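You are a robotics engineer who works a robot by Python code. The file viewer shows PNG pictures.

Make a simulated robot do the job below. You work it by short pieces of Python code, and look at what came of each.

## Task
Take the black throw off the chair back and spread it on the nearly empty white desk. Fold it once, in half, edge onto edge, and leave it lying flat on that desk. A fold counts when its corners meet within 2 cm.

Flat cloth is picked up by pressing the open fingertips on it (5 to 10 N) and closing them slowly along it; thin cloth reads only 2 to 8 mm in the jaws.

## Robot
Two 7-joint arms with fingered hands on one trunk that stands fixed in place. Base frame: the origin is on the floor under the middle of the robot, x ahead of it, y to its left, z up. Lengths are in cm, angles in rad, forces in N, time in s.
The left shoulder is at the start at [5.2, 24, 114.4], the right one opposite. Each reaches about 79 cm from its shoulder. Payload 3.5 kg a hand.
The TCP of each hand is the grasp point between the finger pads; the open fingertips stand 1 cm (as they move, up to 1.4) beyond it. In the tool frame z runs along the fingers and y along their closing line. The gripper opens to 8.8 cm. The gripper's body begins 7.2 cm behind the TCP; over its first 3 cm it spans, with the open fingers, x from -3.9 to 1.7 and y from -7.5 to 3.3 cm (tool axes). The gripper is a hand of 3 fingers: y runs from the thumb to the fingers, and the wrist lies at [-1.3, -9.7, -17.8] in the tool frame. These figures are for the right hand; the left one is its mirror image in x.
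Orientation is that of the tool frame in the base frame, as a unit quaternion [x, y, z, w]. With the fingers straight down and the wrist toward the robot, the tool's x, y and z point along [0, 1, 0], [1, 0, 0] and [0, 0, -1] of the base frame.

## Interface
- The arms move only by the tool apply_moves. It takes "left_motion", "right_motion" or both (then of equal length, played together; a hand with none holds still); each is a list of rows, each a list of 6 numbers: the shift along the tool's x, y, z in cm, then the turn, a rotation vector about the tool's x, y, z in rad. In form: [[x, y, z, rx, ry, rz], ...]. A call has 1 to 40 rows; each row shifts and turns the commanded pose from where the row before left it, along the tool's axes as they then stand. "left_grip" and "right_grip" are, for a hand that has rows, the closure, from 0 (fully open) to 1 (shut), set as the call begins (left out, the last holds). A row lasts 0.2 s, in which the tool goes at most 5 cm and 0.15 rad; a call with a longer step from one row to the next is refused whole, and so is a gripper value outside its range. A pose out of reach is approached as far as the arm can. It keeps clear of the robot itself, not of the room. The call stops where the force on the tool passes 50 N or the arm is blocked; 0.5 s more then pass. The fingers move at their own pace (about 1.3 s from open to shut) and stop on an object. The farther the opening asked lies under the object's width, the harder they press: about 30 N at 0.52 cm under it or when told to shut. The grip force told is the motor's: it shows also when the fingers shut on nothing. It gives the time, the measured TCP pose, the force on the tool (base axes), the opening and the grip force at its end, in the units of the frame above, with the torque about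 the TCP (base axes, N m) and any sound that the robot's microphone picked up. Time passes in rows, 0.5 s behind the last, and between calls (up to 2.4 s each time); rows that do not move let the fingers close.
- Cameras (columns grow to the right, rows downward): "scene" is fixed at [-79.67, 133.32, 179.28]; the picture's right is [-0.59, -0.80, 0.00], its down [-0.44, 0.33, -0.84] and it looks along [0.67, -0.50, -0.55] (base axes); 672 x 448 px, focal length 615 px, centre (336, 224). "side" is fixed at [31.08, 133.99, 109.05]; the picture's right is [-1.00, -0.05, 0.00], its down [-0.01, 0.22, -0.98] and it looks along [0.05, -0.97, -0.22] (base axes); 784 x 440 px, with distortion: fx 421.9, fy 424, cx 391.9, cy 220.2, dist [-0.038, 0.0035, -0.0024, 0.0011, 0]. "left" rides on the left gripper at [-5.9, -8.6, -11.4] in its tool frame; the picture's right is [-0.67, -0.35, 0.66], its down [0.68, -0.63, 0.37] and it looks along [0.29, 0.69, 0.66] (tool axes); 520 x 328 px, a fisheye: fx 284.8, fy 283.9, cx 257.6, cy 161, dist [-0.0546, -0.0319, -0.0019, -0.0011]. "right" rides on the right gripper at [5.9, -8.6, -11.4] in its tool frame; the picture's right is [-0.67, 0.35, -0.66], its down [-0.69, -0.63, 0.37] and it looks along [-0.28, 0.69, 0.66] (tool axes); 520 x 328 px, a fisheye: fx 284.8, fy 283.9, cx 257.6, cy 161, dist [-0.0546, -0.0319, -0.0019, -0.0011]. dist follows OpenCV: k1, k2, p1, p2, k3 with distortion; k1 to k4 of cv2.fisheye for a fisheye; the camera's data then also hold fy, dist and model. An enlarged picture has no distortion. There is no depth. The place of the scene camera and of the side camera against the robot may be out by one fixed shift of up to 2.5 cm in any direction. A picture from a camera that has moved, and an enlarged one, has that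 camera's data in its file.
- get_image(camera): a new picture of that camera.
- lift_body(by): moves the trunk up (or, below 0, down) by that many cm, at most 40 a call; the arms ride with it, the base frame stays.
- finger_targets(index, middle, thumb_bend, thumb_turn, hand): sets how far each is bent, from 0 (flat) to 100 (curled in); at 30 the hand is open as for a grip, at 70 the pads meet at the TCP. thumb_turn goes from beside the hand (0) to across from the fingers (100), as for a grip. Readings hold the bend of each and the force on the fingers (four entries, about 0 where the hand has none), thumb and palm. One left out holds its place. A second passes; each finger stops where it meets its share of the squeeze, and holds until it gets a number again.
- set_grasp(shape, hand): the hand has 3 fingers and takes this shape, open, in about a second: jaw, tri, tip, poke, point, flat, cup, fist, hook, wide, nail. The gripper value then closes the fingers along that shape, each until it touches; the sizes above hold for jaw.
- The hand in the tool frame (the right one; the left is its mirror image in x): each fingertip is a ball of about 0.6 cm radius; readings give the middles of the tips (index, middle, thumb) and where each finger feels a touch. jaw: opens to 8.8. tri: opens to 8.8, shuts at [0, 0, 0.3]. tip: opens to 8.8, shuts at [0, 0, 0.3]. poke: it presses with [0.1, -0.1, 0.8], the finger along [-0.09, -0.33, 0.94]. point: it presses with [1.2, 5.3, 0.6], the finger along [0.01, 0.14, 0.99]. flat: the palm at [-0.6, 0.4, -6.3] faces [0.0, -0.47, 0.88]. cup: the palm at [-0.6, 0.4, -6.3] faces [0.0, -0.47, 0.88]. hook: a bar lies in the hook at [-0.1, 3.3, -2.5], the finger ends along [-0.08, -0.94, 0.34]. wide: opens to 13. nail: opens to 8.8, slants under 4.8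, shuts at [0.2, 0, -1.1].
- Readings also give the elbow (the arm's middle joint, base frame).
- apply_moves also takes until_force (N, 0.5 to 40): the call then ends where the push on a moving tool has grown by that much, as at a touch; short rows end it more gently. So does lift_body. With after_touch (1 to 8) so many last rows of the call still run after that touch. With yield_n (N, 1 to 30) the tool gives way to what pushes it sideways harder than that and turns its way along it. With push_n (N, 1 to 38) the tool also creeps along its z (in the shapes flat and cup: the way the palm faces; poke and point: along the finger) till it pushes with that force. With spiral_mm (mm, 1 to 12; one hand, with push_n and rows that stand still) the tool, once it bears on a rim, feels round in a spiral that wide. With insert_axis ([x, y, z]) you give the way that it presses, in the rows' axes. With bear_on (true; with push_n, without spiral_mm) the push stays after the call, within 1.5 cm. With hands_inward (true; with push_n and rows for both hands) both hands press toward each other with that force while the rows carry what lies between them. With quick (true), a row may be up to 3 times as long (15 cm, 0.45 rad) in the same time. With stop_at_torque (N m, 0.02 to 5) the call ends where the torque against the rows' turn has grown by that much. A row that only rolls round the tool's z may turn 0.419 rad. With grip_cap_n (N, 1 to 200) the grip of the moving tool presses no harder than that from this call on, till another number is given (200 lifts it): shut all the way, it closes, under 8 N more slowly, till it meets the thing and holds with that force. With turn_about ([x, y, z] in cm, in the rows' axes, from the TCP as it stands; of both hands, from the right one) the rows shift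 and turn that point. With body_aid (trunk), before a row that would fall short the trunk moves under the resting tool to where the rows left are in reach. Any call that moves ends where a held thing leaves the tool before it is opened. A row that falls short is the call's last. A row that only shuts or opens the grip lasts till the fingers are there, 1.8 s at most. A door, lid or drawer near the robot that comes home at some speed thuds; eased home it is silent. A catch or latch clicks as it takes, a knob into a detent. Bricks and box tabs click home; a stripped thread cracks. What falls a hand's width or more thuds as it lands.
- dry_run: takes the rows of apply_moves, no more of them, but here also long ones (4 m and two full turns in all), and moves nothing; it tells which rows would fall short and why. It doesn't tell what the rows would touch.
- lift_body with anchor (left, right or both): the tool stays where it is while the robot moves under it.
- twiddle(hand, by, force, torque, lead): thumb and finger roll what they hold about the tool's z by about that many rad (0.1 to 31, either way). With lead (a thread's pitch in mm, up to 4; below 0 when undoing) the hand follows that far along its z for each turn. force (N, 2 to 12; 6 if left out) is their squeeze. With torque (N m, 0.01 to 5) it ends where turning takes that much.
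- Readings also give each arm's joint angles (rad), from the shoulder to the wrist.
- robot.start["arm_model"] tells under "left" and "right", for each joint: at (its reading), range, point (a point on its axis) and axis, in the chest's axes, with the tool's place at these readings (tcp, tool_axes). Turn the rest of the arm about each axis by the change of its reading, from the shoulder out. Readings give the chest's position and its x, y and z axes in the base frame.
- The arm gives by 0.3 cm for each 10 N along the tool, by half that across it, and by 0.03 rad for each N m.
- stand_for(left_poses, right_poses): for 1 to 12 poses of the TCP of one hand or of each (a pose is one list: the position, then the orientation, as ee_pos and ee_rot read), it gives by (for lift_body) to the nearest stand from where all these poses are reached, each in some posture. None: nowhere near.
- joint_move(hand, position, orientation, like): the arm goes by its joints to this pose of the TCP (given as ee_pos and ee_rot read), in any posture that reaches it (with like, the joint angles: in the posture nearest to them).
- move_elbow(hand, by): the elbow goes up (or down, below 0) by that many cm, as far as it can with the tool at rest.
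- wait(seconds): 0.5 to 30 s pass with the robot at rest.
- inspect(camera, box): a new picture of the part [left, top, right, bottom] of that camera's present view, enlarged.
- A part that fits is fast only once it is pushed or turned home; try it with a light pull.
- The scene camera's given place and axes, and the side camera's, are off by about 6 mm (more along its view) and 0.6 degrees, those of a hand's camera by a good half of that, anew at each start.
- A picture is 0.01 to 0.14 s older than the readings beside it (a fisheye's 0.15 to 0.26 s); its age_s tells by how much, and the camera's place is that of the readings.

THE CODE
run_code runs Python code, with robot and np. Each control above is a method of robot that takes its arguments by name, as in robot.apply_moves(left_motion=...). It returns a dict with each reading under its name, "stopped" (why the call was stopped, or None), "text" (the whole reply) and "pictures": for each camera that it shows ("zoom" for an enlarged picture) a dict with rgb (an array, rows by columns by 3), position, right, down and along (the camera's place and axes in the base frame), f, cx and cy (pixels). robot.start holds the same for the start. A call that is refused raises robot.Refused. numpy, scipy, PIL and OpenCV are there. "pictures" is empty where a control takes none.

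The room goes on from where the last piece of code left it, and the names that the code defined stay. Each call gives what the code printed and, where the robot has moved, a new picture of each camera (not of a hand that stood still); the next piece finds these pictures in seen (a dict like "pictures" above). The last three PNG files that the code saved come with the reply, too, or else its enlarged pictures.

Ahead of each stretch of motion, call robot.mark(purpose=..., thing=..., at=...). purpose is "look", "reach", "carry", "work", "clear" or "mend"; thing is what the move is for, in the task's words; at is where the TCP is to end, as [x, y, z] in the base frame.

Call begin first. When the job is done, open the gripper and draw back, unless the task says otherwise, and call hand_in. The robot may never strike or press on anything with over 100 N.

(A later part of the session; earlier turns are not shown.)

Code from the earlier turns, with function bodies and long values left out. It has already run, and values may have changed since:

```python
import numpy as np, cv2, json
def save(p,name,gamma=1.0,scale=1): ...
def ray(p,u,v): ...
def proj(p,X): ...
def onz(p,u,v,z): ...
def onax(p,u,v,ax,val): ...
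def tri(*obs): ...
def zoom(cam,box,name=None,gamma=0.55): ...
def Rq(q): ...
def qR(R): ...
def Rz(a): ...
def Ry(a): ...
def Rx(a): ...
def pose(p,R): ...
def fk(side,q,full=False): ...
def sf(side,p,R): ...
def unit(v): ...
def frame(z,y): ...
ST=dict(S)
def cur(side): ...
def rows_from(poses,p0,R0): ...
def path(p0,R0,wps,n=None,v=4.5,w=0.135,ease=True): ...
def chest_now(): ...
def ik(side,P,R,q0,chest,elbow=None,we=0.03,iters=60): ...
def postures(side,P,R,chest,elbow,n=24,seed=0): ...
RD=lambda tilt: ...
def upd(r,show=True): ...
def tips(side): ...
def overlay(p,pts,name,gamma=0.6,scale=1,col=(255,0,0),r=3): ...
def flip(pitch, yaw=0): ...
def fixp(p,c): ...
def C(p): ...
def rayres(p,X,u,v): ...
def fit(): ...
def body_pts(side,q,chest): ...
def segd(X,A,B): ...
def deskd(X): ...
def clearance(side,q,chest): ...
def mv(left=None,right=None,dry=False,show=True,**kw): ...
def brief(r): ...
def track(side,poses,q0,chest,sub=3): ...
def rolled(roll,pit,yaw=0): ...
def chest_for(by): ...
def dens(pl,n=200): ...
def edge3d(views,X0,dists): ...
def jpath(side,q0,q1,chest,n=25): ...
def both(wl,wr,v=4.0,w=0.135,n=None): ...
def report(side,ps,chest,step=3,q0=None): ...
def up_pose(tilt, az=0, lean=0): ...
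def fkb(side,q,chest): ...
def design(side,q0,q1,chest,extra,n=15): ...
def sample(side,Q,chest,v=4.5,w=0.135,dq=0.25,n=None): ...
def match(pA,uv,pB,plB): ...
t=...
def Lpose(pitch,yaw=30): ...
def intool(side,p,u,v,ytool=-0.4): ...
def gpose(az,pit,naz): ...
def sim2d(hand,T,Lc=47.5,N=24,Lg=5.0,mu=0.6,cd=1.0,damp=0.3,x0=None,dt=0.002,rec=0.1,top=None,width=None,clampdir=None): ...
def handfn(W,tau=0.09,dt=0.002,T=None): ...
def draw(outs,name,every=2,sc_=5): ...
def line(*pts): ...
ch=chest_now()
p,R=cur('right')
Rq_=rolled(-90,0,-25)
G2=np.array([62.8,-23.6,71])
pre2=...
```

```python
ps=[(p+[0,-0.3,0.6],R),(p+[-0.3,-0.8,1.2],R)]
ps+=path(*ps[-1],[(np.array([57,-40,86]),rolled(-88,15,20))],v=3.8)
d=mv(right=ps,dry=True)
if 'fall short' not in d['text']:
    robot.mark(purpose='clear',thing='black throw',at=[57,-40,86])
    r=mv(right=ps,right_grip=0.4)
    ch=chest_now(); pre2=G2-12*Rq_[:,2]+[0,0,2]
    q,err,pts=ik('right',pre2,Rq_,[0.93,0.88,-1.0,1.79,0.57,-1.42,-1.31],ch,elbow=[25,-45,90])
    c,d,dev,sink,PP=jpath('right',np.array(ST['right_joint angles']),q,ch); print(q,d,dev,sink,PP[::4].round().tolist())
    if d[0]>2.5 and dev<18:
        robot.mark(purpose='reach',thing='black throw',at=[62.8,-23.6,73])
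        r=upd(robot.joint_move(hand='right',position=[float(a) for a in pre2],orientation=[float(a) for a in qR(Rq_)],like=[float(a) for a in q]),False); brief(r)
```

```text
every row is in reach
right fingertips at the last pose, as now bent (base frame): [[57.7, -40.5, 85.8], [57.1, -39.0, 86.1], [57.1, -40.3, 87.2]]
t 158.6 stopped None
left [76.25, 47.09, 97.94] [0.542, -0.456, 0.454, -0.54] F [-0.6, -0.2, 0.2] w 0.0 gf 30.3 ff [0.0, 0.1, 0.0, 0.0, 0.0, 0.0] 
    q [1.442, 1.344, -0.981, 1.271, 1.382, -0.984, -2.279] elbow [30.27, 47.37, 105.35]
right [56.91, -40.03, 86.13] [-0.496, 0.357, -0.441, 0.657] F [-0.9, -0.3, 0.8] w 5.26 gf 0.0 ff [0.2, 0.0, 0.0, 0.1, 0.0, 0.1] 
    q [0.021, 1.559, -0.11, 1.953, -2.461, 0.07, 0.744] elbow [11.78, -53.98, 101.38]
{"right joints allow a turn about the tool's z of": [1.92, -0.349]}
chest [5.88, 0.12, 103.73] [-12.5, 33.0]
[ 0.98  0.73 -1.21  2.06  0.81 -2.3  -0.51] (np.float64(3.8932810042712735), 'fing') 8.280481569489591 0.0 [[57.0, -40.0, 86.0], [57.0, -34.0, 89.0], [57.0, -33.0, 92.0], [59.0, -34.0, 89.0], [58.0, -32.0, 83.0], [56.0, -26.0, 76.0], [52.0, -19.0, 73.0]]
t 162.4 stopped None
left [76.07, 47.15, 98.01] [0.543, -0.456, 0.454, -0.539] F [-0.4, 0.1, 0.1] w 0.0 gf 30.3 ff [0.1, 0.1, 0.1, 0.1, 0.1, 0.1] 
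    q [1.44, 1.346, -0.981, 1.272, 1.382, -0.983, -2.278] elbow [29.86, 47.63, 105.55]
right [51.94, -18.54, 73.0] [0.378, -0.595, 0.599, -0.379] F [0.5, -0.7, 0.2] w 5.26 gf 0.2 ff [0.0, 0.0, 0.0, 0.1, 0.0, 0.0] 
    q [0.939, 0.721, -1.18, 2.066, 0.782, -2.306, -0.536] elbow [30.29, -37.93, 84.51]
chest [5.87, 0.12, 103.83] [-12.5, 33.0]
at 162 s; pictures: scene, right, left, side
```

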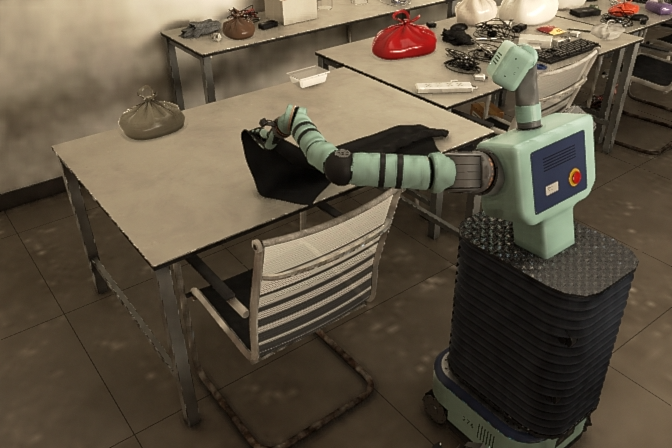

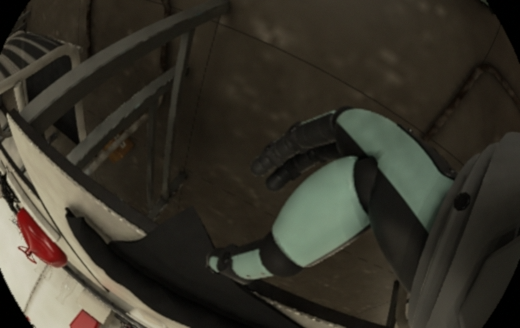

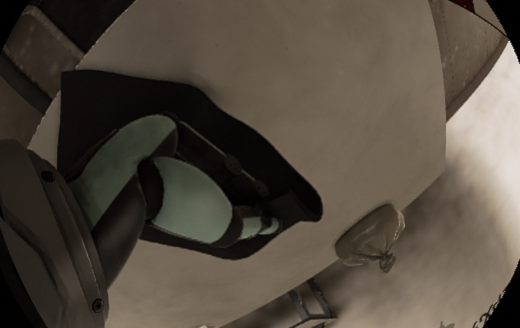

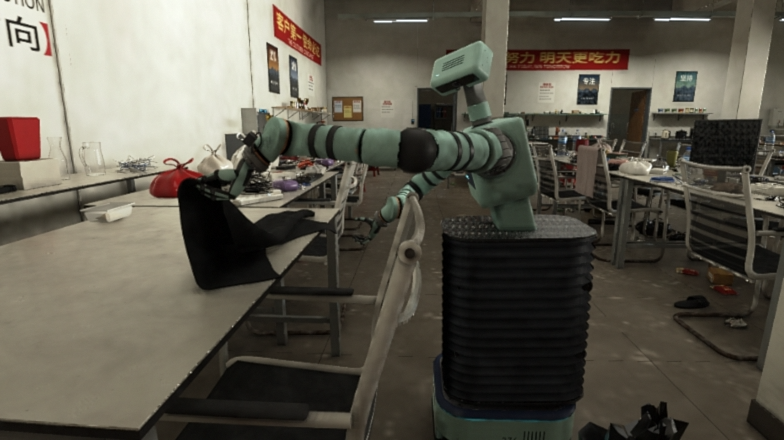

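```python
import inspect as _i
print(ST.keys())
pr=robot.get_image(camera='right')['pictures']['right']
ps=robot.get_image(camera='side')['pictures']['side']
pc=robot.get_image(camera='scene')['pictures']['scene']
from PIL import Image
Image.fromarray(pr['rgb']).resize((1040,656),Image.LANCZOS).save('a_right.png')
Image.fromarray(ps['rgb']).save('a_side.png')
Image.fromarray(pc['rgb']).save('a_scene.png')
print({k:v for k,v in pr.items() if k!='rgb'})
```

```text
dict_keys(['stopped', 'text', 'time_s', 'left_ee_pos', 'left_ee_rot', 'left_ft_force', 'left_torque', 'left_grip_width', 'left_grip_force', 'left_shape', 'left_bend', 'left_finger forces', 'left_fingertips', 'left_joint angles', 'left_elbow', 'right_ee_pos', 'right_ee_rot', 'right_ft_force', 'right_torque', 'right_grip_width', 'right_grip_force', 'right_shape', 'right_bend', 'right_finger forces', 'right_fingertips', 'right_joint angles', 'right_elbow', 'trunk travel left (down, up)', 'chest position', 'chest axes', 'pictures', 'arm_model', "right joints allow a turn about the tool's z of", 'left_mean force', 'right_mean force', "left joints allow a turn about the tool's z of"])
{'position': array([ 39.15, -19.07,  81.61]), 'right': array([-0.31,  0.88, -0.35]), 'down': array([0.62, 0.47, 0.63]), 'along': array([ 0.72, -0.03, -0.69]), 'f': 284.8, 'cx': 257.6, 'cy': 161.0, 'fy': 283.9, 'dist': array([-0.05, -0.03, -0.  , -0.  ]), 'model': 'fisheye', 'age_s': 0.18}
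at 162 s; pictures: a_right.png, a_side.png, a_scene.png
```

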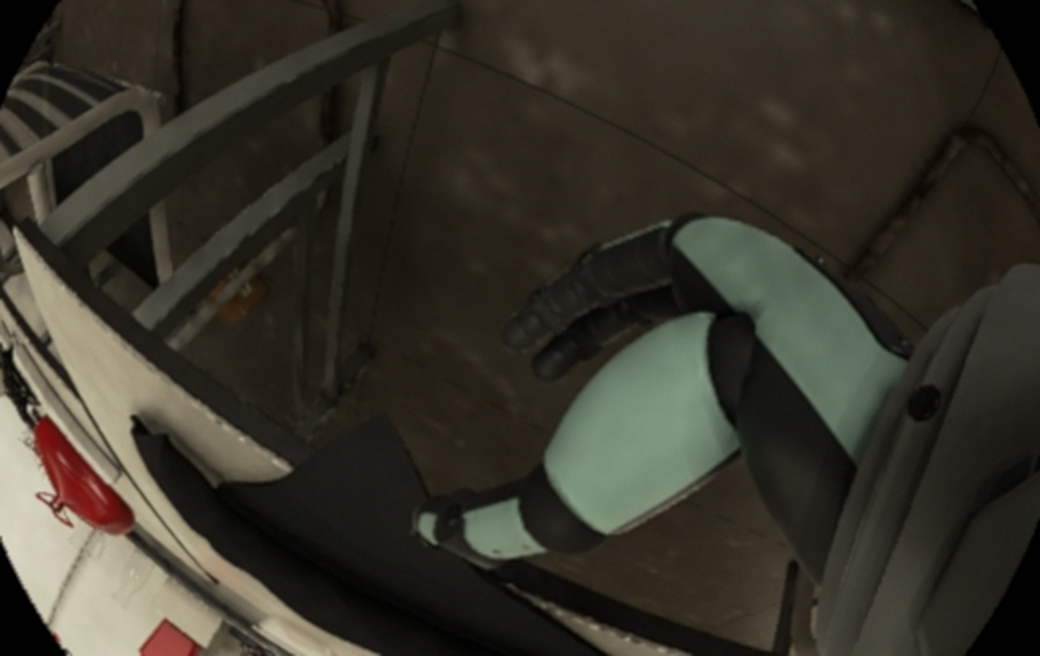

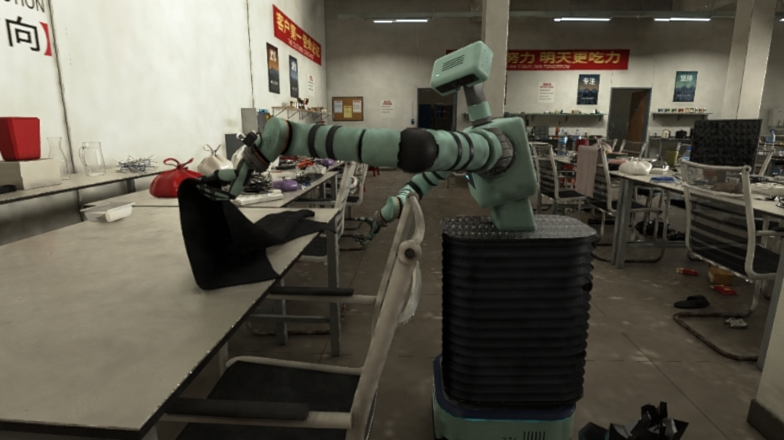

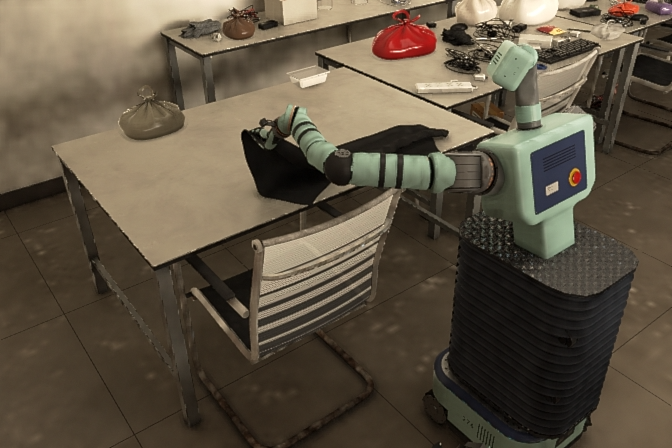

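```python
zr=zoom('right',[120,180,260,290],'z_r.png',gamma=0.5)
zs=zoom('side',[270,195,390,262],'z_s.png',gamma=0.5)
print(zr['rgb'].shape, zs['rgb'].shape)
print(cur('right'), cur('left'))
print(tips('right'))
import dis
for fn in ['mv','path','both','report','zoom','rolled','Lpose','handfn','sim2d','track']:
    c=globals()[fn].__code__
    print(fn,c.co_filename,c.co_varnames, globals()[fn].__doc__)
```

```text
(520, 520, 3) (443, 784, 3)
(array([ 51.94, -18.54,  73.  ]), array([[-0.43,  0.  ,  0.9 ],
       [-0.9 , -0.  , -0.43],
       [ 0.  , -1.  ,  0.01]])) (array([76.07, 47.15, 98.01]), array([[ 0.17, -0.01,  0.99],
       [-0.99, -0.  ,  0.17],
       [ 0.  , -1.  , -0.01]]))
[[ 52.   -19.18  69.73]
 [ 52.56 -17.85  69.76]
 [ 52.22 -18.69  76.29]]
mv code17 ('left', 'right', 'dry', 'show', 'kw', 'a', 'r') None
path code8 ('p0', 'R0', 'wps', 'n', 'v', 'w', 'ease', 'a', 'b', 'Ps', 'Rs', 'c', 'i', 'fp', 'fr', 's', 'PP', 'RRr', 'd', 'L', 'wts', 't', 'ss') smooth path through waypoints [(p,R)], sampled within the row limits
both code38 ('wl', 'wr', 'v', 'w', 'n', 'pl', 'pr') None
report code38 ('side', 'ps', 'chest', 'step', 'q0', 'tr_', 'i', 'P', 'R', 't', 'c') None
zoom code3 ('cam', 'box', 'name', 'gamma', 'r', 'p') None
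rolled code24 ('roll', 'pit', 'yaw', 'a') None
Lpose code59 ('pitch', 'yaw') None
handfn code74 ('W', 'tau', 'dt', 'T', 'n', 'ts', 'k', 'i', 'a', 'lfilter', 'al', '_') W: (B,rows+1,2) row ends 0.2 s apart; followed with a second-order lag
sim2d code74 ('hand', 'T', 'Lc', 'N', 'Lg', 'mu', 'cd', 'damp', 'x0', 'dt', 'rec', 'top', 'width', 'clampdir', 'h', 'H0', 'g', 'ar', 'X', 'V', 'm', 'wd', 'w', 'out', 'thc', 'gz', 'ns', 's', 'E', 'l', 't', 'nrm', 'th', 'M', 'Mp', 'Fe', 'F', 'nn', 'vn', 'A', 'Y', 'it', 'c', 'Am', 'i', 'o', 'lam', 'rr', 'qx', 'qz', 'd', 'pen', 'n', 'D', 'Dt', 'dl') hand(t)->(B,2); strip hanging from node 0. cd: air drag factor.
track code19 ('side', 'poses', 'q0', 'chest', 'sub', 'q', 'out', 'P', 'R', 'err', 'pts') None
at 162 s; pictures: z_r.png, z_s.png
```

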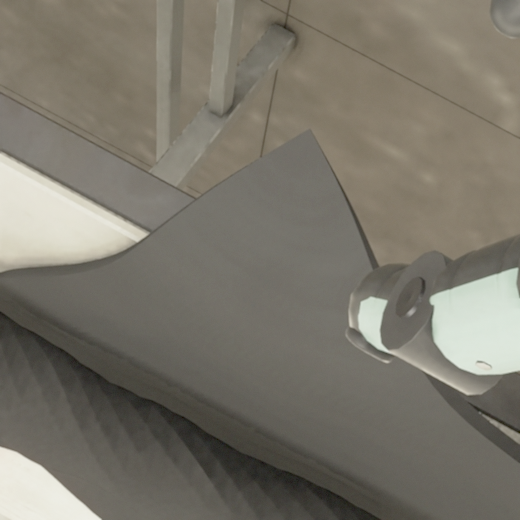

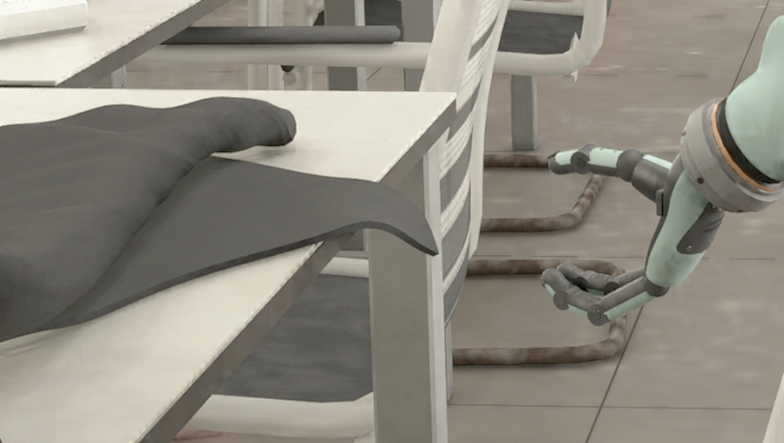

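```python
zsC=C(zs)
print('tip',tri((zr,310,129),(zsC,436,252)))
print('thumb tip',tri((zr,362,325),(zsC,556,162)), tips('right')[2])
# edges on z
for (u,v) in [(150,234),(100,259),(50,267),(5,272)]:
    print('short',onz(zr,u,v,73.0))
for (u,v) in [(428,375),(470,425),(515,460)]:
    print('long',onz(zr,u,v,73.0))
for (u,v) in [(322,238),(250,260),(170,287),(60,325)]:
    print('long side',onz(zsC,u,v,73.0))
for (u,v) in [(0,152),(80,193),(150,232)]:
    print('desk edge',onz(zr,u,v,72.5))
for (u,v) in [(0,88),(100,150),(190,196)]:
    print('desk low edge',onz(zr,u,v,70))
print(proj(zr,tips('right')[2]),proj(zr,tips('right')[0]),proj(zsC,tips('right')[2]),proj(zsC,tips('right')[0]),proj(zsC,tips('right')[1]))
```

```text
tip (array([ 60.07, -22.82,  69.93]), [0.17, 0.17])
thumb tip (array([ 52.36, -19.06,  76.53]), [0.08, 0.08]) [ 52.22 -18.69  76.29]
short [ 63.41 -25.39  73.  ]
short [ 67.25 -27.15  73.  ]
short [ 70.4  -29.22  73.  ]
short [ 73.51 -31.39  73.  ]
long [ 62.8  -16.89  73.  ]
long [ 64.6  -15.06  73.  ]
long [ 65.36 -13.37  73.  ]
long side [ 64.91 -14.2   73.  ]
long side [67.7  -9.07 73.  ]
long side [70.46 -3.23 73.  ]
long side [73.88  4.28 73.  ]
desk edge [ 64.76 -30.78  72.5 ]
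desk edge [ 64.6  -28.08  72.5 ]
desk edge [ 64.68 -25.76  72.5 ]
desk low edge [ 66.74 -33.26  70.  ]
desk low edge [ 67.31 -29.51  70.  ]
desk low edge [ 67.13 -26.09  70.  ]
[[395.75 314.65]] [[520.12  12.13]] [[557.25 166.07]] [[564.35 275.09]] [[551.36 280.4 ]]
at 162 s; pictures: none, as the robot has not moved
```

```python
P,R=cur('right')
tgt=np.array([62.8,-22.2,71.2])
ps=path(P,R,[(np.array([56.0,-20.0,71.2]),Rq_),(tgt,Rq_)],v=2.5)
print(len(ps)); report('right',ps,chest_now(),2)
robot.mark(purpose='reach',thing='near corner of the black throw',at=tgt.tolist())
r=mv(right=ps)
zr=zoom('right',[150,120,330,290],'z_r.png',gamma=0.5)
zs=zoom('side',[290,200,380,251],'z_s.png',gamma=0.5)
print(tips('right'))
```

```text
6
r 0 [ 52.89 -18.89  72.39] [ 0.97  0.73 -1.21  2.01  0.76 -2.23 -0.56] [ 31.07 -38.01  85.19] e0.00 chair 29.0 fore desk 10.8 fing
r 2 [ 57.14 -20.39  71.2 ] [ 1.06  0.77 -1.26  1.87  0.71 -1.99 -0.66] [ 32.74 -38.27  87.44] e0.00 chair 31.1 fore desk 7.1 fing
r 4 [ 61.66 -21.85  71.2 ] [ 1.14  0.78 -1.27  1.72  0.68 -1.79 -0.77] [ 34.18 -37.96  89.25] e0.00 chair 33.5 fore desk 3.5 fing
r 5 [ 62.8 -22.2  71.2] [ 1.16  0.78 -1.28  1.68  0.68 -1.75 -0.79] [ 34.51 -37.78  89.62] e0.00 chair 33.9 fore desk 2.8 fing
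t 164.1 stopped None
left [76.07, 47.15, 98.02] [0.543, -0.456, 0.454, -0.539] F [-0.8, -0.1, -0.4] w 0.0 gf 30.4 ff [0.0, 0.0, 0.0, 0.0, 0.0, 0.0] 
    q [1.44, 1.346, -0.981, 1.274, 1.382, -0.983, -2.278] elbow [30.17, 47.46, 105.25]
right [62.71, -22.18, 71.03] [-0.382, 0.598, -0.594, 0.379] F [-1.0, 0.8, -1.2] w 5.26 gf 0.0 ff [0.1, 0.1, 0.1, 0.0, 0.1, 0.1] 
    q [1.133, 0.787, -1.251, 1.709, 0.672, -1.756, -0.808] elbow [33.99, -38.06, 89.26]
{"right joints allow a turn about the tool's z of": [3.316, -3.665]}
chest [5.91, 0.11, 103.83] [-12.5, 33.0]
[[ 62.74 -22.8   67.76]
 [ 63.29 -21.46  67.79]
 [ 63.02 -22.35  74.32]]
at 164 s; pictures: scene, right, side, z_r.png, z_s.png
```

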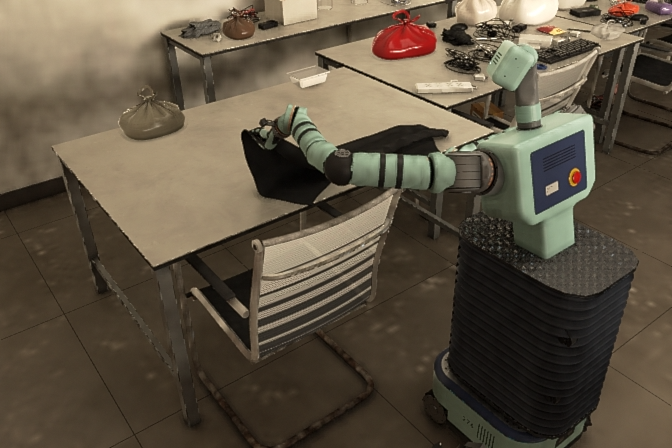

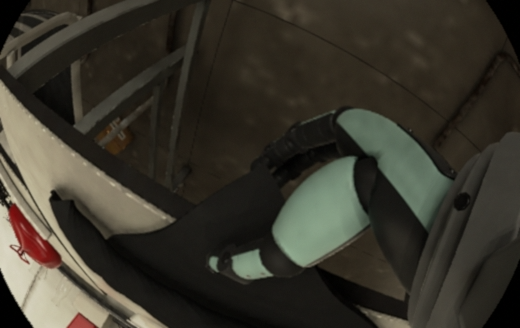

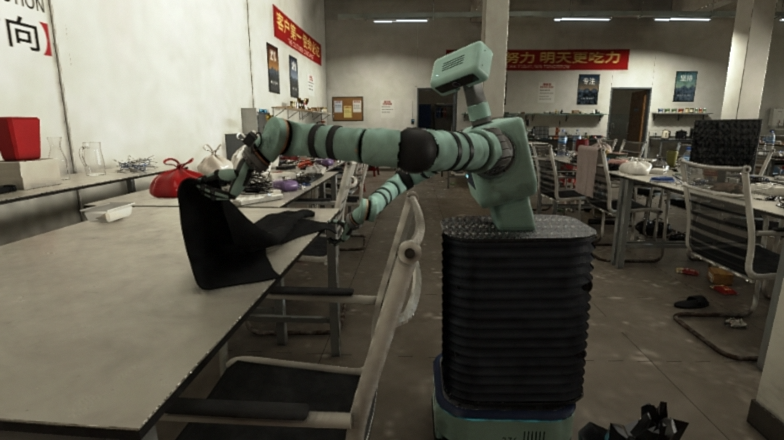

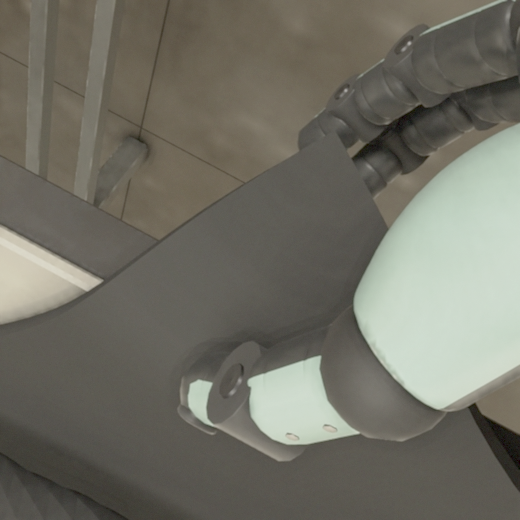

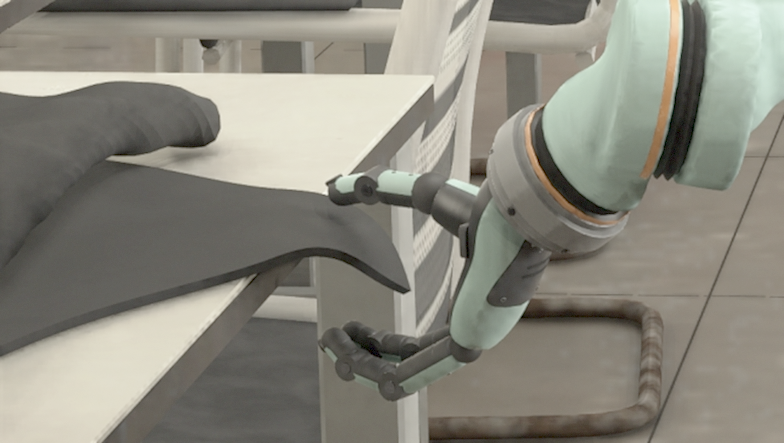

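```python
P,R=cur('right')
tgt=np.array([63.05,-22.2,72.7])
ps=path(P,R,[(tgt,Rq_)],n=4)
ps=ps+[ps[-1]]*2
robot.mark(purpose='reach',thing='near corner of the black throw',at=tgt.tolist())
r=mv(right=ps,right_grip=1.0)
zr=zoom('right',[150,120,330,290],'z_r.png',gamma=0.5)
zs=zoom('side',[290,200,380,251],'z_s.png',gamma=0.5)
print(tips('right'))
```

```text
t 165.8 stopped None
left [76.08, 47.15, 98.02] [0.543, -0.456, 0.454, -0.539] F [0.0, -0.5, 0.4] w 0.0 gf 30.3 ff [0.0, 0.1, 0.0, 0.1, 0.0, 0.1] 
    q [1.442, 1.347, -0.981, 1.274, 1.382, -0.984, -2.278] elbow [30.17, 47.46, 105.25]
right [63.22, -22.18, 72.93] [-0.382, 0.598, -0.594, 0.379] F [0.2, 0.7, -1.4] w 1.27 gf 0.1 ff [0.1, 0.0, 0.0, 0.0, 0.0, 0.0] 
    q [1.166, 0.808, -1.244, 1.735, 0.723, -1.782, -0.812] elbow [34.52, -38.06, 90.55]
{'left_mean force': [0.28, -0.27, -0.49], 'right_mean force': [-0.36, 0.05, -0.18], "right joints allow a turn about the tool's z of": [3.316, -3.665]}
chest [5.92, 0.11, 103.81] [-12.5, 33.0]
[[ 63.37 -22.83  71.86]
 [ 64.   -21.56  71.95]
 [ 63.51 -22.19  74.5 ]]
at 166 s; pictures: scene, right, side, z_r.png, z_s.png
```

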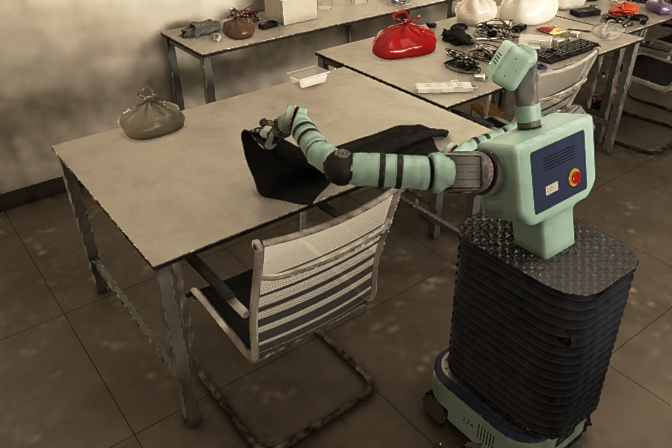

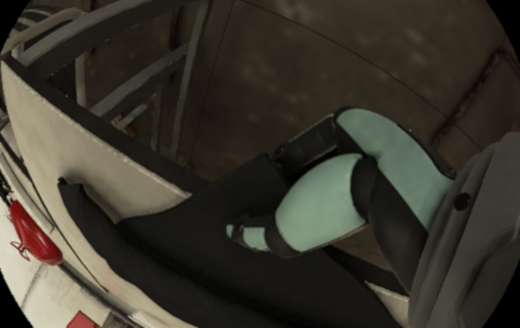

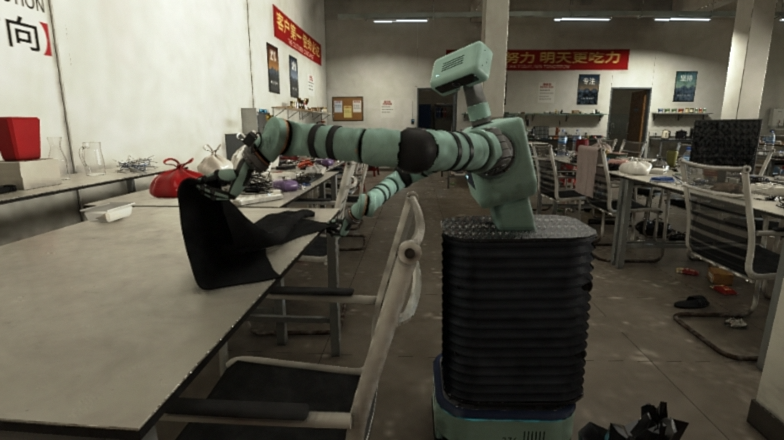

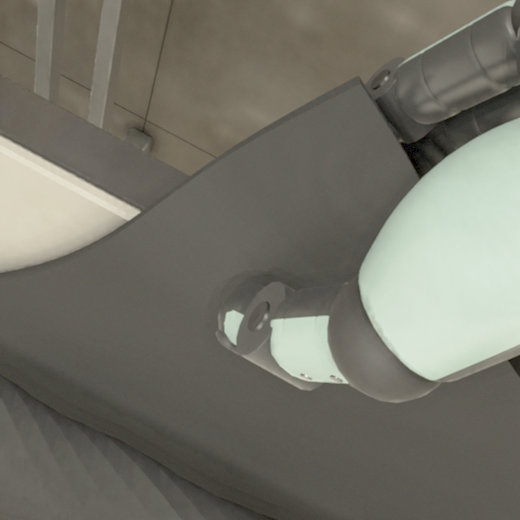

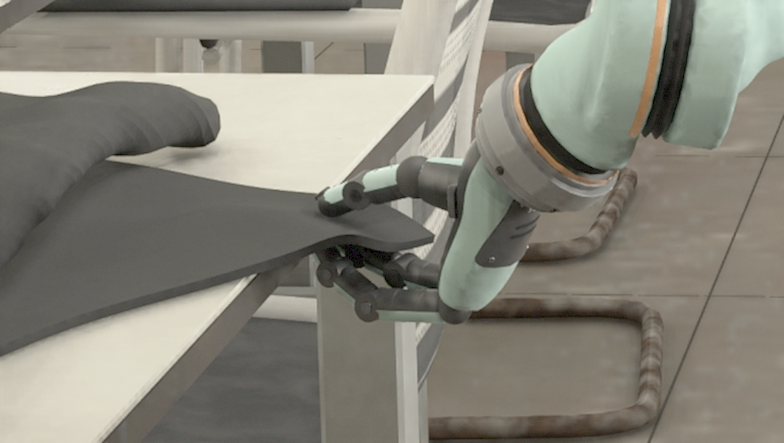

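```python
r=robot.get_image(camera='right'); upd(r)
zr=zoom('right',[150,120,330,290],'z_r.png',gamma=0.5)
zs=zoom('side',[290,200,380,251],'z_s.png',gamma=0.5)
print(tips('right'))
```

```text
taken
[[ 63.37 -22.83  71.86]
 [ 64.   -21.56  71.95]
 [ 63.51 -22.19  74.5 ]]
at 167 s; pictures: z_r.png, z_s.png
```

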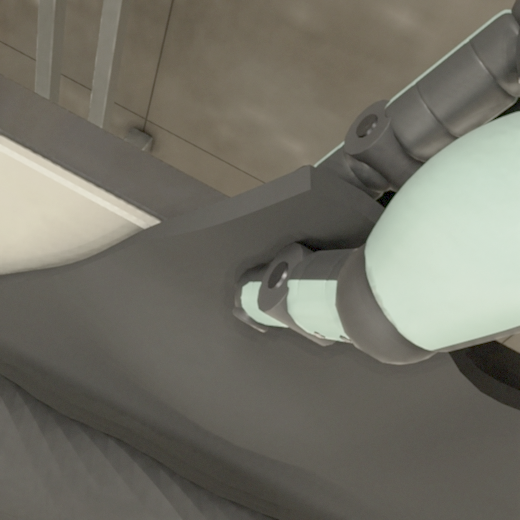

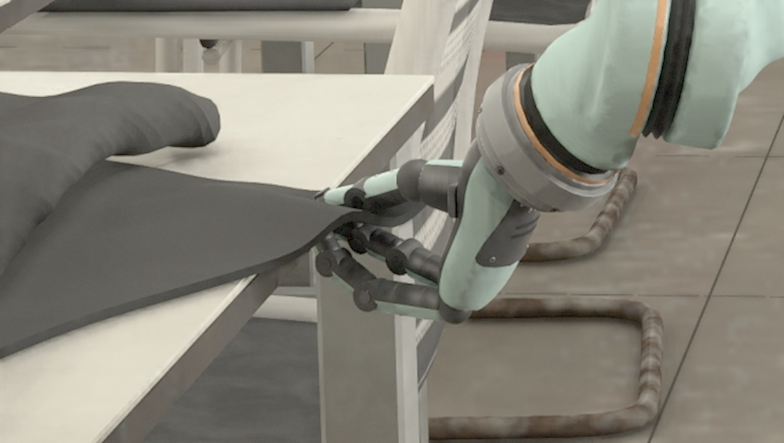

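```python
ch=chest_now()
print(ch)
for s in ['left','right']:
    am=robot.start['arm_model'][s]
    print(s,[ (np.round(j['range'],2).tolist()) for j in (am['joints'] if 'joints' in am else am)] if True else '')
print(Lpose(0,0).round(2),Lpose(30,0).round(2),rolled(-90,-30,0).round(2),sep='\n')
t=track('right',[(np.array([63.2,-22.2,76]),Rq_)],np.array(ST['right_joint angles']),ch)
print(t)
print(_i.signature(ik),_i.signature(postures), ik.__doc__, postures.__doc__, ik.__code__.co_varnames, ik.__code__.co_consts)
print(clearance('right',np.array(ST['right_joint angles']),ch))
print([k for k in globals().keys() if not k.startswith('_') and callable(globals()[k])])
```

```text
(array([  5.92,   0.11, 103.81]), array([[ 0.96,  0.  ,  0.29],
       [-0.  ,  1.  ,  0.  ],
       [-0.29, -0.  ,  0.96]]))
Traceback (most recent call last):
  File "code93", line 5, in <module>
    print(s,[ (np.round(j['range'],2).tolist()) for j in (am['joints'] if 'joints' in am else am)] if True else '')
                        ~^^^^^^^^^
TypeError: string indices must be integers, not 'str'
at 167 s; pictures: none, as the robot has not moved
```

```python
print(robot.start['arm_model']['left'])
print(Lpose(0,0).round(2),Lpose(30,0).round(2),rolled(-90,-30,0).round(2),sep='\n')
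t=track('right',[(np.array([63.2,-22.2,76]),Rq_)],np.array(ST['right_joint angles']),ch)
print(t)
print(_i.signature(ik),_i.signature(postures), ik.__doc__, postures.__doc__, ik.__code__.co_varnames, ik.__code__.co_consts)
print(clearance('right',np.array(ST['right_joint angles']),ch))
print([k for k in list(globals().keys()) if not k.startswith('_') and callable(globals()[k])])
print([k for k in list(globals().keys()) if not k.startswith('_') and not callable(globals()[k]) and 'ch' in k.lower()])
```

```text
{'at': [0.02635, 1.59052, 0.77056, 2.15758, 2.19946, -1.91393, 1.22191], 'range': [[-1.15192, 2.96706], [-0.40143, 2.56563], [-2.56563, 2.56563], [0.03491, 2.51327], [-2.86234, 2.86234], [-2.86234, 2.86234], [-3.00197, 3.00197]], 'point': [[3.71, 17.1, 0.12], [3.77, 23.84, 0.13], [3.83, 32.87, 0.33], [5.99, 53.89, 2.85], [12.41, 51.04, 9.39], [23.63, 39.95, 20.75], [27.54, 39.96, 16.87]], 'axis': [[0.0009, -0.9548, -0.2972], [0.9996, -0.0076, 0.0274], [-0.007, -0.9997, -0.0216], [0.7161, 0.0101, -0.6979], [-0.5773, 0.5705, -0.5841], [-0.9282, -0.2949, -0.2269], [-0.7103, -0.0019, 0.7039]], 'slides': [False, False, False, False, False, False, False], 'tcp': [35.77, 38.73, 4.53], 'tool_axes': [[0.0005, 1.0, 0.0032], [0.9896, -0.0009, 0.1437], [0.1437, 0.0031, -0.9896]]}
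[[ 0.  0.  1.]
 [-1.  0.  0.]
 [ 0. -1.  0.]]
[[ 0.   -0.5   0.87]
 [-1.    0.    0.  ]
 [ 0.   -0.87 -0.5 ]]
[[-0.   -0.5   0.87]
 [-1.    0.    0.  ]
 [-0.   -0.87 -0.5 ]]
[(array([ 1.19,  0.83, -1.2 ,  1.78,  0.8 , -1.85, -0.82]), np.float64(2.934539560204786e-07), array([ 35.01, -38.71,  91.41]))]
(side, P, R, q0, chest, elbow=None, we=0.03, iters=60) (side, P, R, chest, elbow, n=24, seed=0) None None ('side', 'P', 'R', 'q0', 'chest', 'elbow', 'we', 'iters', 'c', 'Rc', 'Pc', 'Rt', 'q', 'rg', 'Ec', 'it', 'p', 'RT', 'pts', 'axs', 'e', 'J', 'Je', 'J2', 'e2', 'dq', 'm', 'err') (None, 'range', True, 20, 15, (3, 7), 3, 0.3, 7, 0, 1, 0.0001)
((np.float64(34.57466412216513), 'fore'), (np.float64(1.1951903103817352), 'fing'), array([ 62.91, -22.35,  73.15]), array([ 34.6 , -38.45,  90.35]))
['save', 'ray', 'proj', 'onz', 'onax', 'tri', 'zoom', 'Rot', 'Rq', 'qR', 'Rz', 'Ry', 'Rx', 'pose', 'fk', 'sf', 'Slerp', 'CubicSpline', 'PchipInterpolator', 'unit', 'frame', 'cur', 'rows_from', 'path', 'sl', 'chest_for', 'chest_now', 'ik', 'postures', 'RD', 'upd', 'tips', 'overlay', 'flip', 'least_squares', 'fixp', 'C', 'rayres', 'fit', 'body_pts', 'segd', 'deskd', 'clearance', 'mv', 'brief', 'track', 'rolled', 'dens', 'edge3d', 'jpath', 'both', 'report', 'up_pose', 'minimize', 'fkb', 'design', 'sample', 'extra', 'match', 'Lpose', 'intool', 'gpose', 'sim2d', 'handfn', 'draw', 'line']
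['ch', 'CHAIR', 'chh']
at 167 s; pictures: none, as the robot has not moved
```

```python
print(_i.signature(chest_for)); 
for by in [-22,-15,-10,0,10]:
    print(by,chest_for(by)[0].round(1), np.round(np.arctan2(chest_for(by)[1][0,2],chest_for(by)[1][0,0]),3))
qL=np.array(ST['left_joint angles']);qRr=np.array(ST['right_joint angles'])
print(ik('left',np.array([76,42,100.]),Lpose(0,20),qL,ch))
def reach(side,y,z,R,ch,q0,qmin=0.6):
    q=q0.copy();best=None
    for x in np.arange(62,95,1.0):
        o=ik(side,np.array([x,y,z]),R,q,ch)
        q=o[0]
        if o[1]>0.01 or q[3]<qmin: break
        best=(x,q.copy(),o[2])
    return best
for by in [-20,-10,0]:
    c=chest_for(by)
    for z in [78,90,100,112,124]:
        s=''
        for pit in [0,25,50]:
            b=reach('left',42,z,Lpose(pit,20),c,qL); b2=reach('right',-42,z,Lpose(pit,-10),c,qRr)
            s+=' | p%d L %s R %s'%(pit,b[0] if b else None,b2[0] if b2 else None)
        print(by,z,s)
```

```text
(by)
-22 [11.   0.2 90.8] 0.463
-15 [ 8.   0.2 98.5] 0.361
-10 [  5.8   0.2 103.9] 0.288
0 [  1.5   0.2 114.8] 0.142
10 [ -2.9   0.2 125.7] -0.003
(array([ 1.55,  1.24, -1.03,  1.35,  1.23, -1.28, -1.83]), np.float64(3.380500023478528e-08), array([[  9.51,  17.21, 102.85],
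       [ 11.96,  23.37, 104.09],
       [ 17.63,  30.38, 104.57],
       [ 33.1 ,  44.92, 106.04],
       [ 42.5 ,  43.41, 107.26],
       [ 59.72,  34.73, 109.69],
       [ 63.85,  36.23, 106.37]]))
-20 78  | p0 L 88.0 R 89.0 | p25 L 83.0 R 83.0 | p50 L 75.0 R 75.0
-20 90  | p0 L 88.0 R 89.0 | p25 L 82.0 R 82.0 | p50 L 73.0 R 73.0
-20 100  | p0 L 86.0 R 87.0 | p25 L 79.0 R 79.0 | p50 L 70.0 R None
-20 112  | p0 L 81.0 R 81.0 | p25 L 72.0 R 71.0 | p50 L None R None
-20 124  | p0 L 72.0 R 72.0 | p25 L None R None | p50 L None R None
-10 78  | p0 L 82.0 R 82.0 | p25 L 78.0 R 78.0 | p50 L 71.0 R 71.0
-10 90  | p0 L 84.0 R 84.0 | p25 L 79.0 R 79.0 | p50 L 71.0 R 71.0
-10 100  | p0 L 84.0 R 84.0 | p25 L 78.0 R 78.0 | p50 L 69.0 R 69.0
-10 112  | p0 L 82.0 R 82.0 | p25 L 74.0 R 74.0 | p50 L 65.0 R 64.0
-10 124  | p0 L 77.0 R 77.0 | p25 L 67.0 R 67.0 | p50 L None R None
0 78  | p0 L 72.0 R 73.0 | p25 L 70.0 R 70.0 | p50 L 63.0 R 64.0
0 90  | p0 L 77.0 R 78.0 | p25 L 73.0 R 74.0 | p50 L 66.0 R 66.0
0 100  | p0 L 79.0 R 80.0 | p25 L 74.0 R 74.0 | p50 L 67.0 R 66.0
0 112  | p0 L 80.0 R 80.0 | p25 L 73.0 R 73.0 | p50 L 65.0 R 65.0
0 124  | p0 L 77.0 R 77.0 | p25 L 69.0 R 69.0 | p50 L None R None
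at 167 s; pictures: none, as the robot has not moved
```

```python
import time
def Wpad(ws):
    n=max(len(w) for w in ws)
    return np.array([np.vstack([w,np.repeat([w[-1]],n-len(w),0)]) for w in ws],float)
w1=np.array([[42,124],[52,124],[66,120],[78,112],[80,100],[78,88],[74,81],[70,79],[67,77]],float)
w2=np.array([[42,124],[56,122],[70,117],[80,108],[80,94],[76,83],[70,79],[67,77]],float)
w3=np.array([[42,124],[56,124],[70,122],[78,116],[78,104],[76,90],[72,81],[68,78]],float)
ws=[];cds=[]
for w in [w1,w2,w3]:
    for cd in [0,0.5,1.0]:
        ws.append(w);cds.append(cd)
W=Wpad(ws)
t0=time.time()
h=handfn(W,T=3.0)
print(type(h))
out=sim2d(h,3.0,cd=np.array(cds))
print(time.time()-t0, np.shape(out))
out=np.array(out)
print(out[-1][:,-1,:].round(1))
print(out[:,:,-1,0].max(0).round(1))
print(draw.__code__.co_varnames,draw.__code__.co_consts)
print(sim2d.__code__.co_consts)
```

```text
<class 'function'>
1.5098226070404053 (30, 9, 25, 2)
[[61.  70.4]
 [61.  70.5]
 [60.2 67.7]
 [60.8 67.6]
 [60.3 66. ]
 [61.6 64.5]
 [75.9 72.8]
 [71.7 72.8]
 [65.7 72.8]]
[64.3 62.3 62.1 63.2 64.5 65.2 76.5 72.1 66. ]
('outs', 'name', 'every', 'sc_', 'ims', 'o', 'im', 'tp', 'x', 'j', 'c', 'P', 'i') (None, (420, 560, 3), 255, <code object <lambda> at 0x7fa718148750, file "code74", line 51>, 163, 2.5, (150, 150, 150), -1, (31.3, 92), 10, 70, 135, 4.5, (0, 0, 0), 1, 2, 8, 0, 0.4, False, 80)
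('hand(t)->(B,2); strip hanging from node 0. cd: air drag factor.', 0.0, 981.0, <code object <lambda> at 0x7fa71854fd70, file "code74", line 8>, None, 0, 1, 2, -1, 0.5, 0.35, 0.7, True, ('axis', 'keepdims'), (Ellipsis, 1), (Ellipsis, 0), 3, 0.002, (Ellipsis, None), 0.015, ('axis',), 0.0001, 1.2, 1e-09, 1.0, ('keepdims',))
at 167 s; pictures: none, as the robot has not moved
```

```python
def xmax(z): return np.interp(z,[74,80,90,100,112,124,134,142],[72,79,81,81,79,74,67,58])
def clipW(W,step=14.0,xmin=40,zmax=140):
    W=W.copy()
    for k in range(W.shape[1]):
        for it in range(3):
            W[:,k,1]=np.clip(W[:,k,1],79,zmax)
            W[:,k,0]=np.clip(W[:,k,0],xmin,xmax(W[:,k,1]))
            if k>0:
                d=W[:,k]-W[:,k-1];n=np.linalg.norm(d,axis=1,keepdims=True)
                W[:,k]=W[:,k-1]+d*np.minimum(1,step/np.maximum(n,1e-9))
        if k==0: W[:,0,1]=np.maximum(W[:,0,1],125)
    return W
def evalW(W,pars,T=None,N=16,dt=0.003):
    B=len(W);K=len(pars)
    WW=np.repeat(W,K,0)
    T=T or (W.shape[1]*0.2+0.9)
    kw={k:np.tile([p[k] for p in pars],B) for k in pars[0]}
    o=np.array(sim2d(handfn(WW,T=T,dt=dt),T,N=N,dt=dt,rec=0.2,**kw))
    return o.reshape(o.shape[0],B,K,*o.shape[2:])
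def score(o):
    X=o[-1]
    tip=X[:,:,-1,0]
    back=np.maximum(0,X[...,0].max(-1)-tip)
    return tip-2*back
pars=[dict(cd=0.3,Lc=47.5),dict(cd=1.0,Lc=47.5)]
rng=np.random.default_rng(0)
def cem(mu,sig,pars,iters=8,B=100,**ck):
    for it in range(iters):
        nz=rng.normal(size=(B,)+mu.shape)
        nz=(nz+np.roll(nz,1,1)*0.6+np.roll(nz,-1,1)*0.6)/1.3
        W=clipW(mu+sig*nz,**ck); W[0]=clipW(mu[None],**ck)[0]
        s=score(evalW(W,pars)); f=s.mean(1)*0.5+s.min(1)*0.5
        el=np.argsort(-f)[:B//8]
        mu=W[el].mean(0); sig=0.6*sig+0.4*(W[el].std(0)+0.4)
        print(it,s[0].round(1),s[el[0]].round(1))
    return mu,sig,W[el[0]]
mu0=np.array([[40,128],[52,130],[64,130],[72,126],[76,118],[79,106],[80,93],[78,81]],float)
t0=time.time()
try:
    mu1,sg1,best=cem(mu0,np.full(mu0.shape,3.0),pars,iters=6)
except Exception as e:
    print('ERR',e)
    pars=[dict(cd=0.3),dict(cd=1.0)]
    mu1,sg1,best=cem(mu0,np.full(mu0.shape,3.0),pars,iters=6)
print(time.time()-t0); print(best.round(1).tolist())
```

```text
ERR operands could not be broadcast together with shapes (200,) (17,) 
0 [65. 46.] [95.9 95.2]
1 [91.2 65.1] [96.9 96.4]
2 [93.8 91.6] [95.4 95.3]
3 [94.4 91.6] [96.5 95.6]
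4 [95.2 93. ] [97.6 98.2]
5 [95.3 95.9] [97.3 97.8]
22.25648045539856
[[41.1, 125.0], [55.1, 124.3], [69.1, 125.0], [72.8, 125.7], [76.0, 119.3], [79.9, 105.9], [80.1, 91.9], [76.3, 79.0]]
at 167 s; pictures: none, as the robot has not moved
```

```python
def evalW(W,pars,T=None,N=16,dt=0.003,rec=0.06,Lc=48.0):
    B=len(W);K=len(pars)
    WW=np.repeat(W,K,0)
    T=T or (W.shape[1]*0.2+0.7)
    kw={k:np.tile([p[k] for p in pars],B) for k in pars[0]}
    o=np.array(sim2d(handfn(WW,T=T,dt=dt),T,N=N,dt=dt,rec=rec,Lc=Lc,**kw))
    return o.reshape(o.shape[0],B,K,*o.shape[2:])
def obst(o):
    x=o[...,0];z=o[...,1]
    p1=np.minimum(38-x,97-z)      # chair back
    p2=np.minimum(25-x,135-z)     # chest
    return np.maximum(0,np.maximum(p1,p2)).max((0,-1))
def score(o):
    X=o[-1]
    tip=X[:,:,-1,0]
    back=np.maximum(0,X[...,0].max(-1)-tip)
    return tip-2*back-1.5*obst(o)
mu0=np.array([[74,126],[62,130],[52,134],[46,136],[50,134],[62,130],[73,123],[79,111],[81,98],[79,85],[74,79]],float)
t0=time.time()
mu2,sg2,best2=cem(mu0,np.full(mu0.shape,3.5),pars,iters=9)
print(time.time()-t0); print(best2.round(1).tolist())
```

```text
0 [34. 15.] [94.3 90.2]
1 [96.4 36.3] [100.8  96.3]
2 [92.7 90.7] [95.5 95.9]
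3 [92.3 93.1] [101.   94.9]
4 [95.6 96.2] [98.2 96.7]
5 [96.7 97. ] [98.9 96.8]
6 [98.2 97.1] [99.2 97.3]
7 [98.9 97.3] [100.7  98.1]
8 [99.7 97.9] [99.7 99.1]
33.61538362503052
[[65.9, 127.0], [61.7, 127.5], [52.7, 134.9], [48.9, 137.3], [58.2, 132.8], [70.2, 126.0], [73.4, 124.8], [75.8, 119.6], [79.3, 110.2], [79.2, 97.5], [76.5, 83.7]]
at 167 s; pictures: none, as the robot has not moved
```

```python
from PIL import ImageDraw
def draw2(o,name,sc=4):
    # o: (T,K,N,2)
    K=o.shape[1]
    im=Image.new('RGB',(min(K,2)*130*sc,((K+1)//2)*90*sc),(255,255,255));d=ImageDraw.Draw(im)
    for k in range(K):
        ox=(k%2)*130*sc;oy=(k//2)*90*sc
        tp=lambda x,z:(ox+(x-5)*sc,oy+(150-z)*sc)
        d.rectangle([tp(65,72.5),tp(134,70)],fill=(170,170,170))
        d.ellipse([tp(29.3,94),tp(33.3,90)],fill=(120,120,120))
        for x in range(10,135,10): d.text(tp(x,68),str(x),fill=(0,0,0))
        for t in range(len(o)):
            f=t/(len(o)-1); c=(int(255*f),int(150*(1-abs(2*f-1))),int(255*(1-f)))
            d.line([tp(*p) for p in o[t,k]],fill=c,width=2)
    im.save(name)
o=evalW(best2[None],pars,rec=0.1)
draw2(o[:,0],'s1.png')
print(o[:,0,0,[0,-1]].reshape(len(o),4).round(0))
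```

```text
[[ 66. 127.  66.  79.]
 [ 65. 127.  66.  79.]
 [ 63. 128.  66.  80.]
 [ 60. 130.  66.  82.]
 [ 56. 132.  64.  85.]
 [ 53. 134.  61.  87.]
 [ 52. 136.  55.  88.]
 [ 53. 135.  47.  88.]
 [ 56. 134.  40.  88.]
 [ 60. 132.  37.  90.]
 [ 65. 129.  39.  89.]
 [ 69. 127.  49.  84.]
 [ 71. 126.  64.  78.]
 [ 73. 124.  82.  77.]
 [ 75. 121.  94.  78.]
 [ 76. 118. 100.  76.]
 [ 78. 114. 101.  73.]
 [ 79. 109. 101.  73.]
 [ 79. 103. 101.  73.]
 [ 78.  97. 101.  73.]
 [ 78.  91. 101.  73.]
 [ 77.  87. 101.  73.]
 [ 77.  85. 101.  73.]
 [ 77.  84. 101.  73.]
 [ 77.  84. 101.  73.]
 [ 77.  84. 101.  73.]
 [ 77.  84. 101.  73.]
 [ 77.  84. 101.  73.]
 [ 77.  84. 101.  73.]]
at 167 s; pictures: s1.png
```

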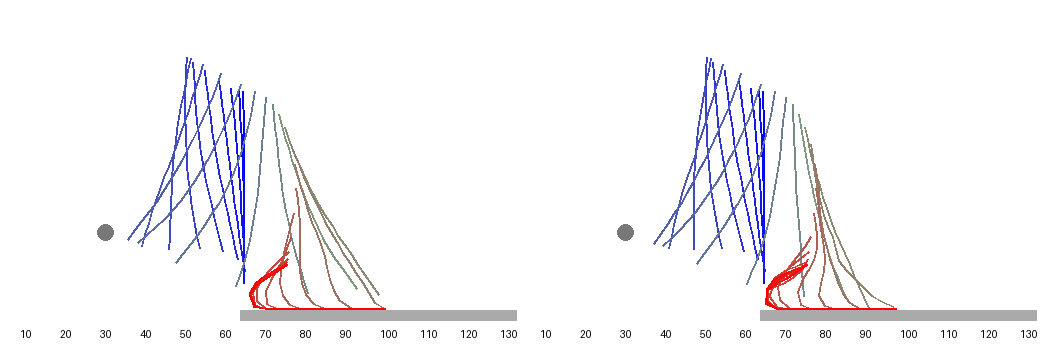

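```python
def xmax(z): return np.interp(z,[74,80,90,100,112,124,134,142],[72,79,81,81,80,76,70,62])
def obst(o):
    x=o[...,0];z=o[...,1]
    p1=np.minimum(38-x,99-z)      # chair back
    p2=np.minimum(22-x,135-z)     # chest
    p3=np.minimum(29-x,z-116)     # head
    return np.maximum(0,np.maximum(np.maximum(p1,p2),p3)).max((0,-1))
def mkW(p,nh,n):
    # p: A,Tp,xc,zc,zb,tdown,xe,phase
    A,Tp,xc,zc,zb,td,xe,ph=p
    t=np.arange(n+1)*0.2-ph
    tend=nh*Tp/2
    tt=np.clip(t,0,tend)
    s=np.cos(2*np.pi*(tend-tt)/Tp)   # ends forward
    x=xc+A*s; z=zc+zb*(1-s)/2
    dz=np.maximum(0,t-tend-td)*70
    x=x+np.clip((t-tend)/0.25,0,1)*(xe-xc-A)
    return np.c_[x,z-dz]
res=[]
t0=time.time()
for nh in [2,3,4]:
    n=int(np.ceil(nh*0.6/0.2))+5
    m=np.array([10,1.15,65,127,7,0.0,80,0.1]);sg=np.array([2.5,0.07,2.5,2.5,4,0.1,1,0.06])
    for it in range(4):
        Pp=m+sg*rng.normal(size=(80,8));Pp[:,7]=np.clip(Pp[:,7],0,0.2)
        W=clipW(np.array([mkW(p,nh,n) for p in Pp]))
        s=score(evalW(W,pars));f=s.mean(1)*.5+s.min(1)*.5
        el=np.argsort(-f)[:10];m=Pp[el].mean(0);sg=0.5*sg+0.5*Pp[el].std(0)
    print(nh,s[el[0]].round(1),Pp[el[0]].round(2),round(time.time()-t0));print(W[el[0]].round(0).tolist())
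    res.append(W[el[0]])
```

```text
2 [105.8 102. ] [ 12.37   1.23  67.89 124.29   7.61   0.12  78.96   0.19] 14
[[76.0, 125.0], [76.0, 124.0], [74.0, 126.0], [62.0, 130.0], [56.0, 132.0], [61.0, 130.0], [73.0, 126.0], [76.0, 124.0], [77.0, 120.0], [79.0, 106.0], [79.0, 92.0], [78.0, 79.0]]
3 [107.4 102.3] [ 10.25   1.16  69.25 123.79   3.2    0.16  78.75   0.09] 32
[[59.0, 127.0], [61.0, 127.0], [71.0, 125.0], [76.0, 124.0], [76.0, 124.0], [67.0, 126.0], [59.0, 127.0], [63.0, 126.0], [73.0, 125.0], [76.0, 124.0], [76.0, 123.0], [79.0, 109.0], [79.0, 95.0], [79.0, 81.0], [78.0, 79.0]]
4 [102.6 102.1] [ 11.84   1.21  67.3  126.83   6.6    0.11  79.76   0.  ] 54
[[74.0, 127.0], [73.0, 128.0], [62.0, 132.0], [55.0, 133.0], [61.0, 132.0], [73.0, 129.0], [74.0, 127.0], [73.0, 128.0], [62.0, 131.0], [56.0, 133.0], [60.0, 132.0], [72.0, 129.0], [74.0, 127.0], [76.0, 123.0], [80.0, 109.0], [80.0, 95.0], [79.0, 81.0], [78.0, 79.0]]
at 167 s; pictures: none, as the robot has not moved
```

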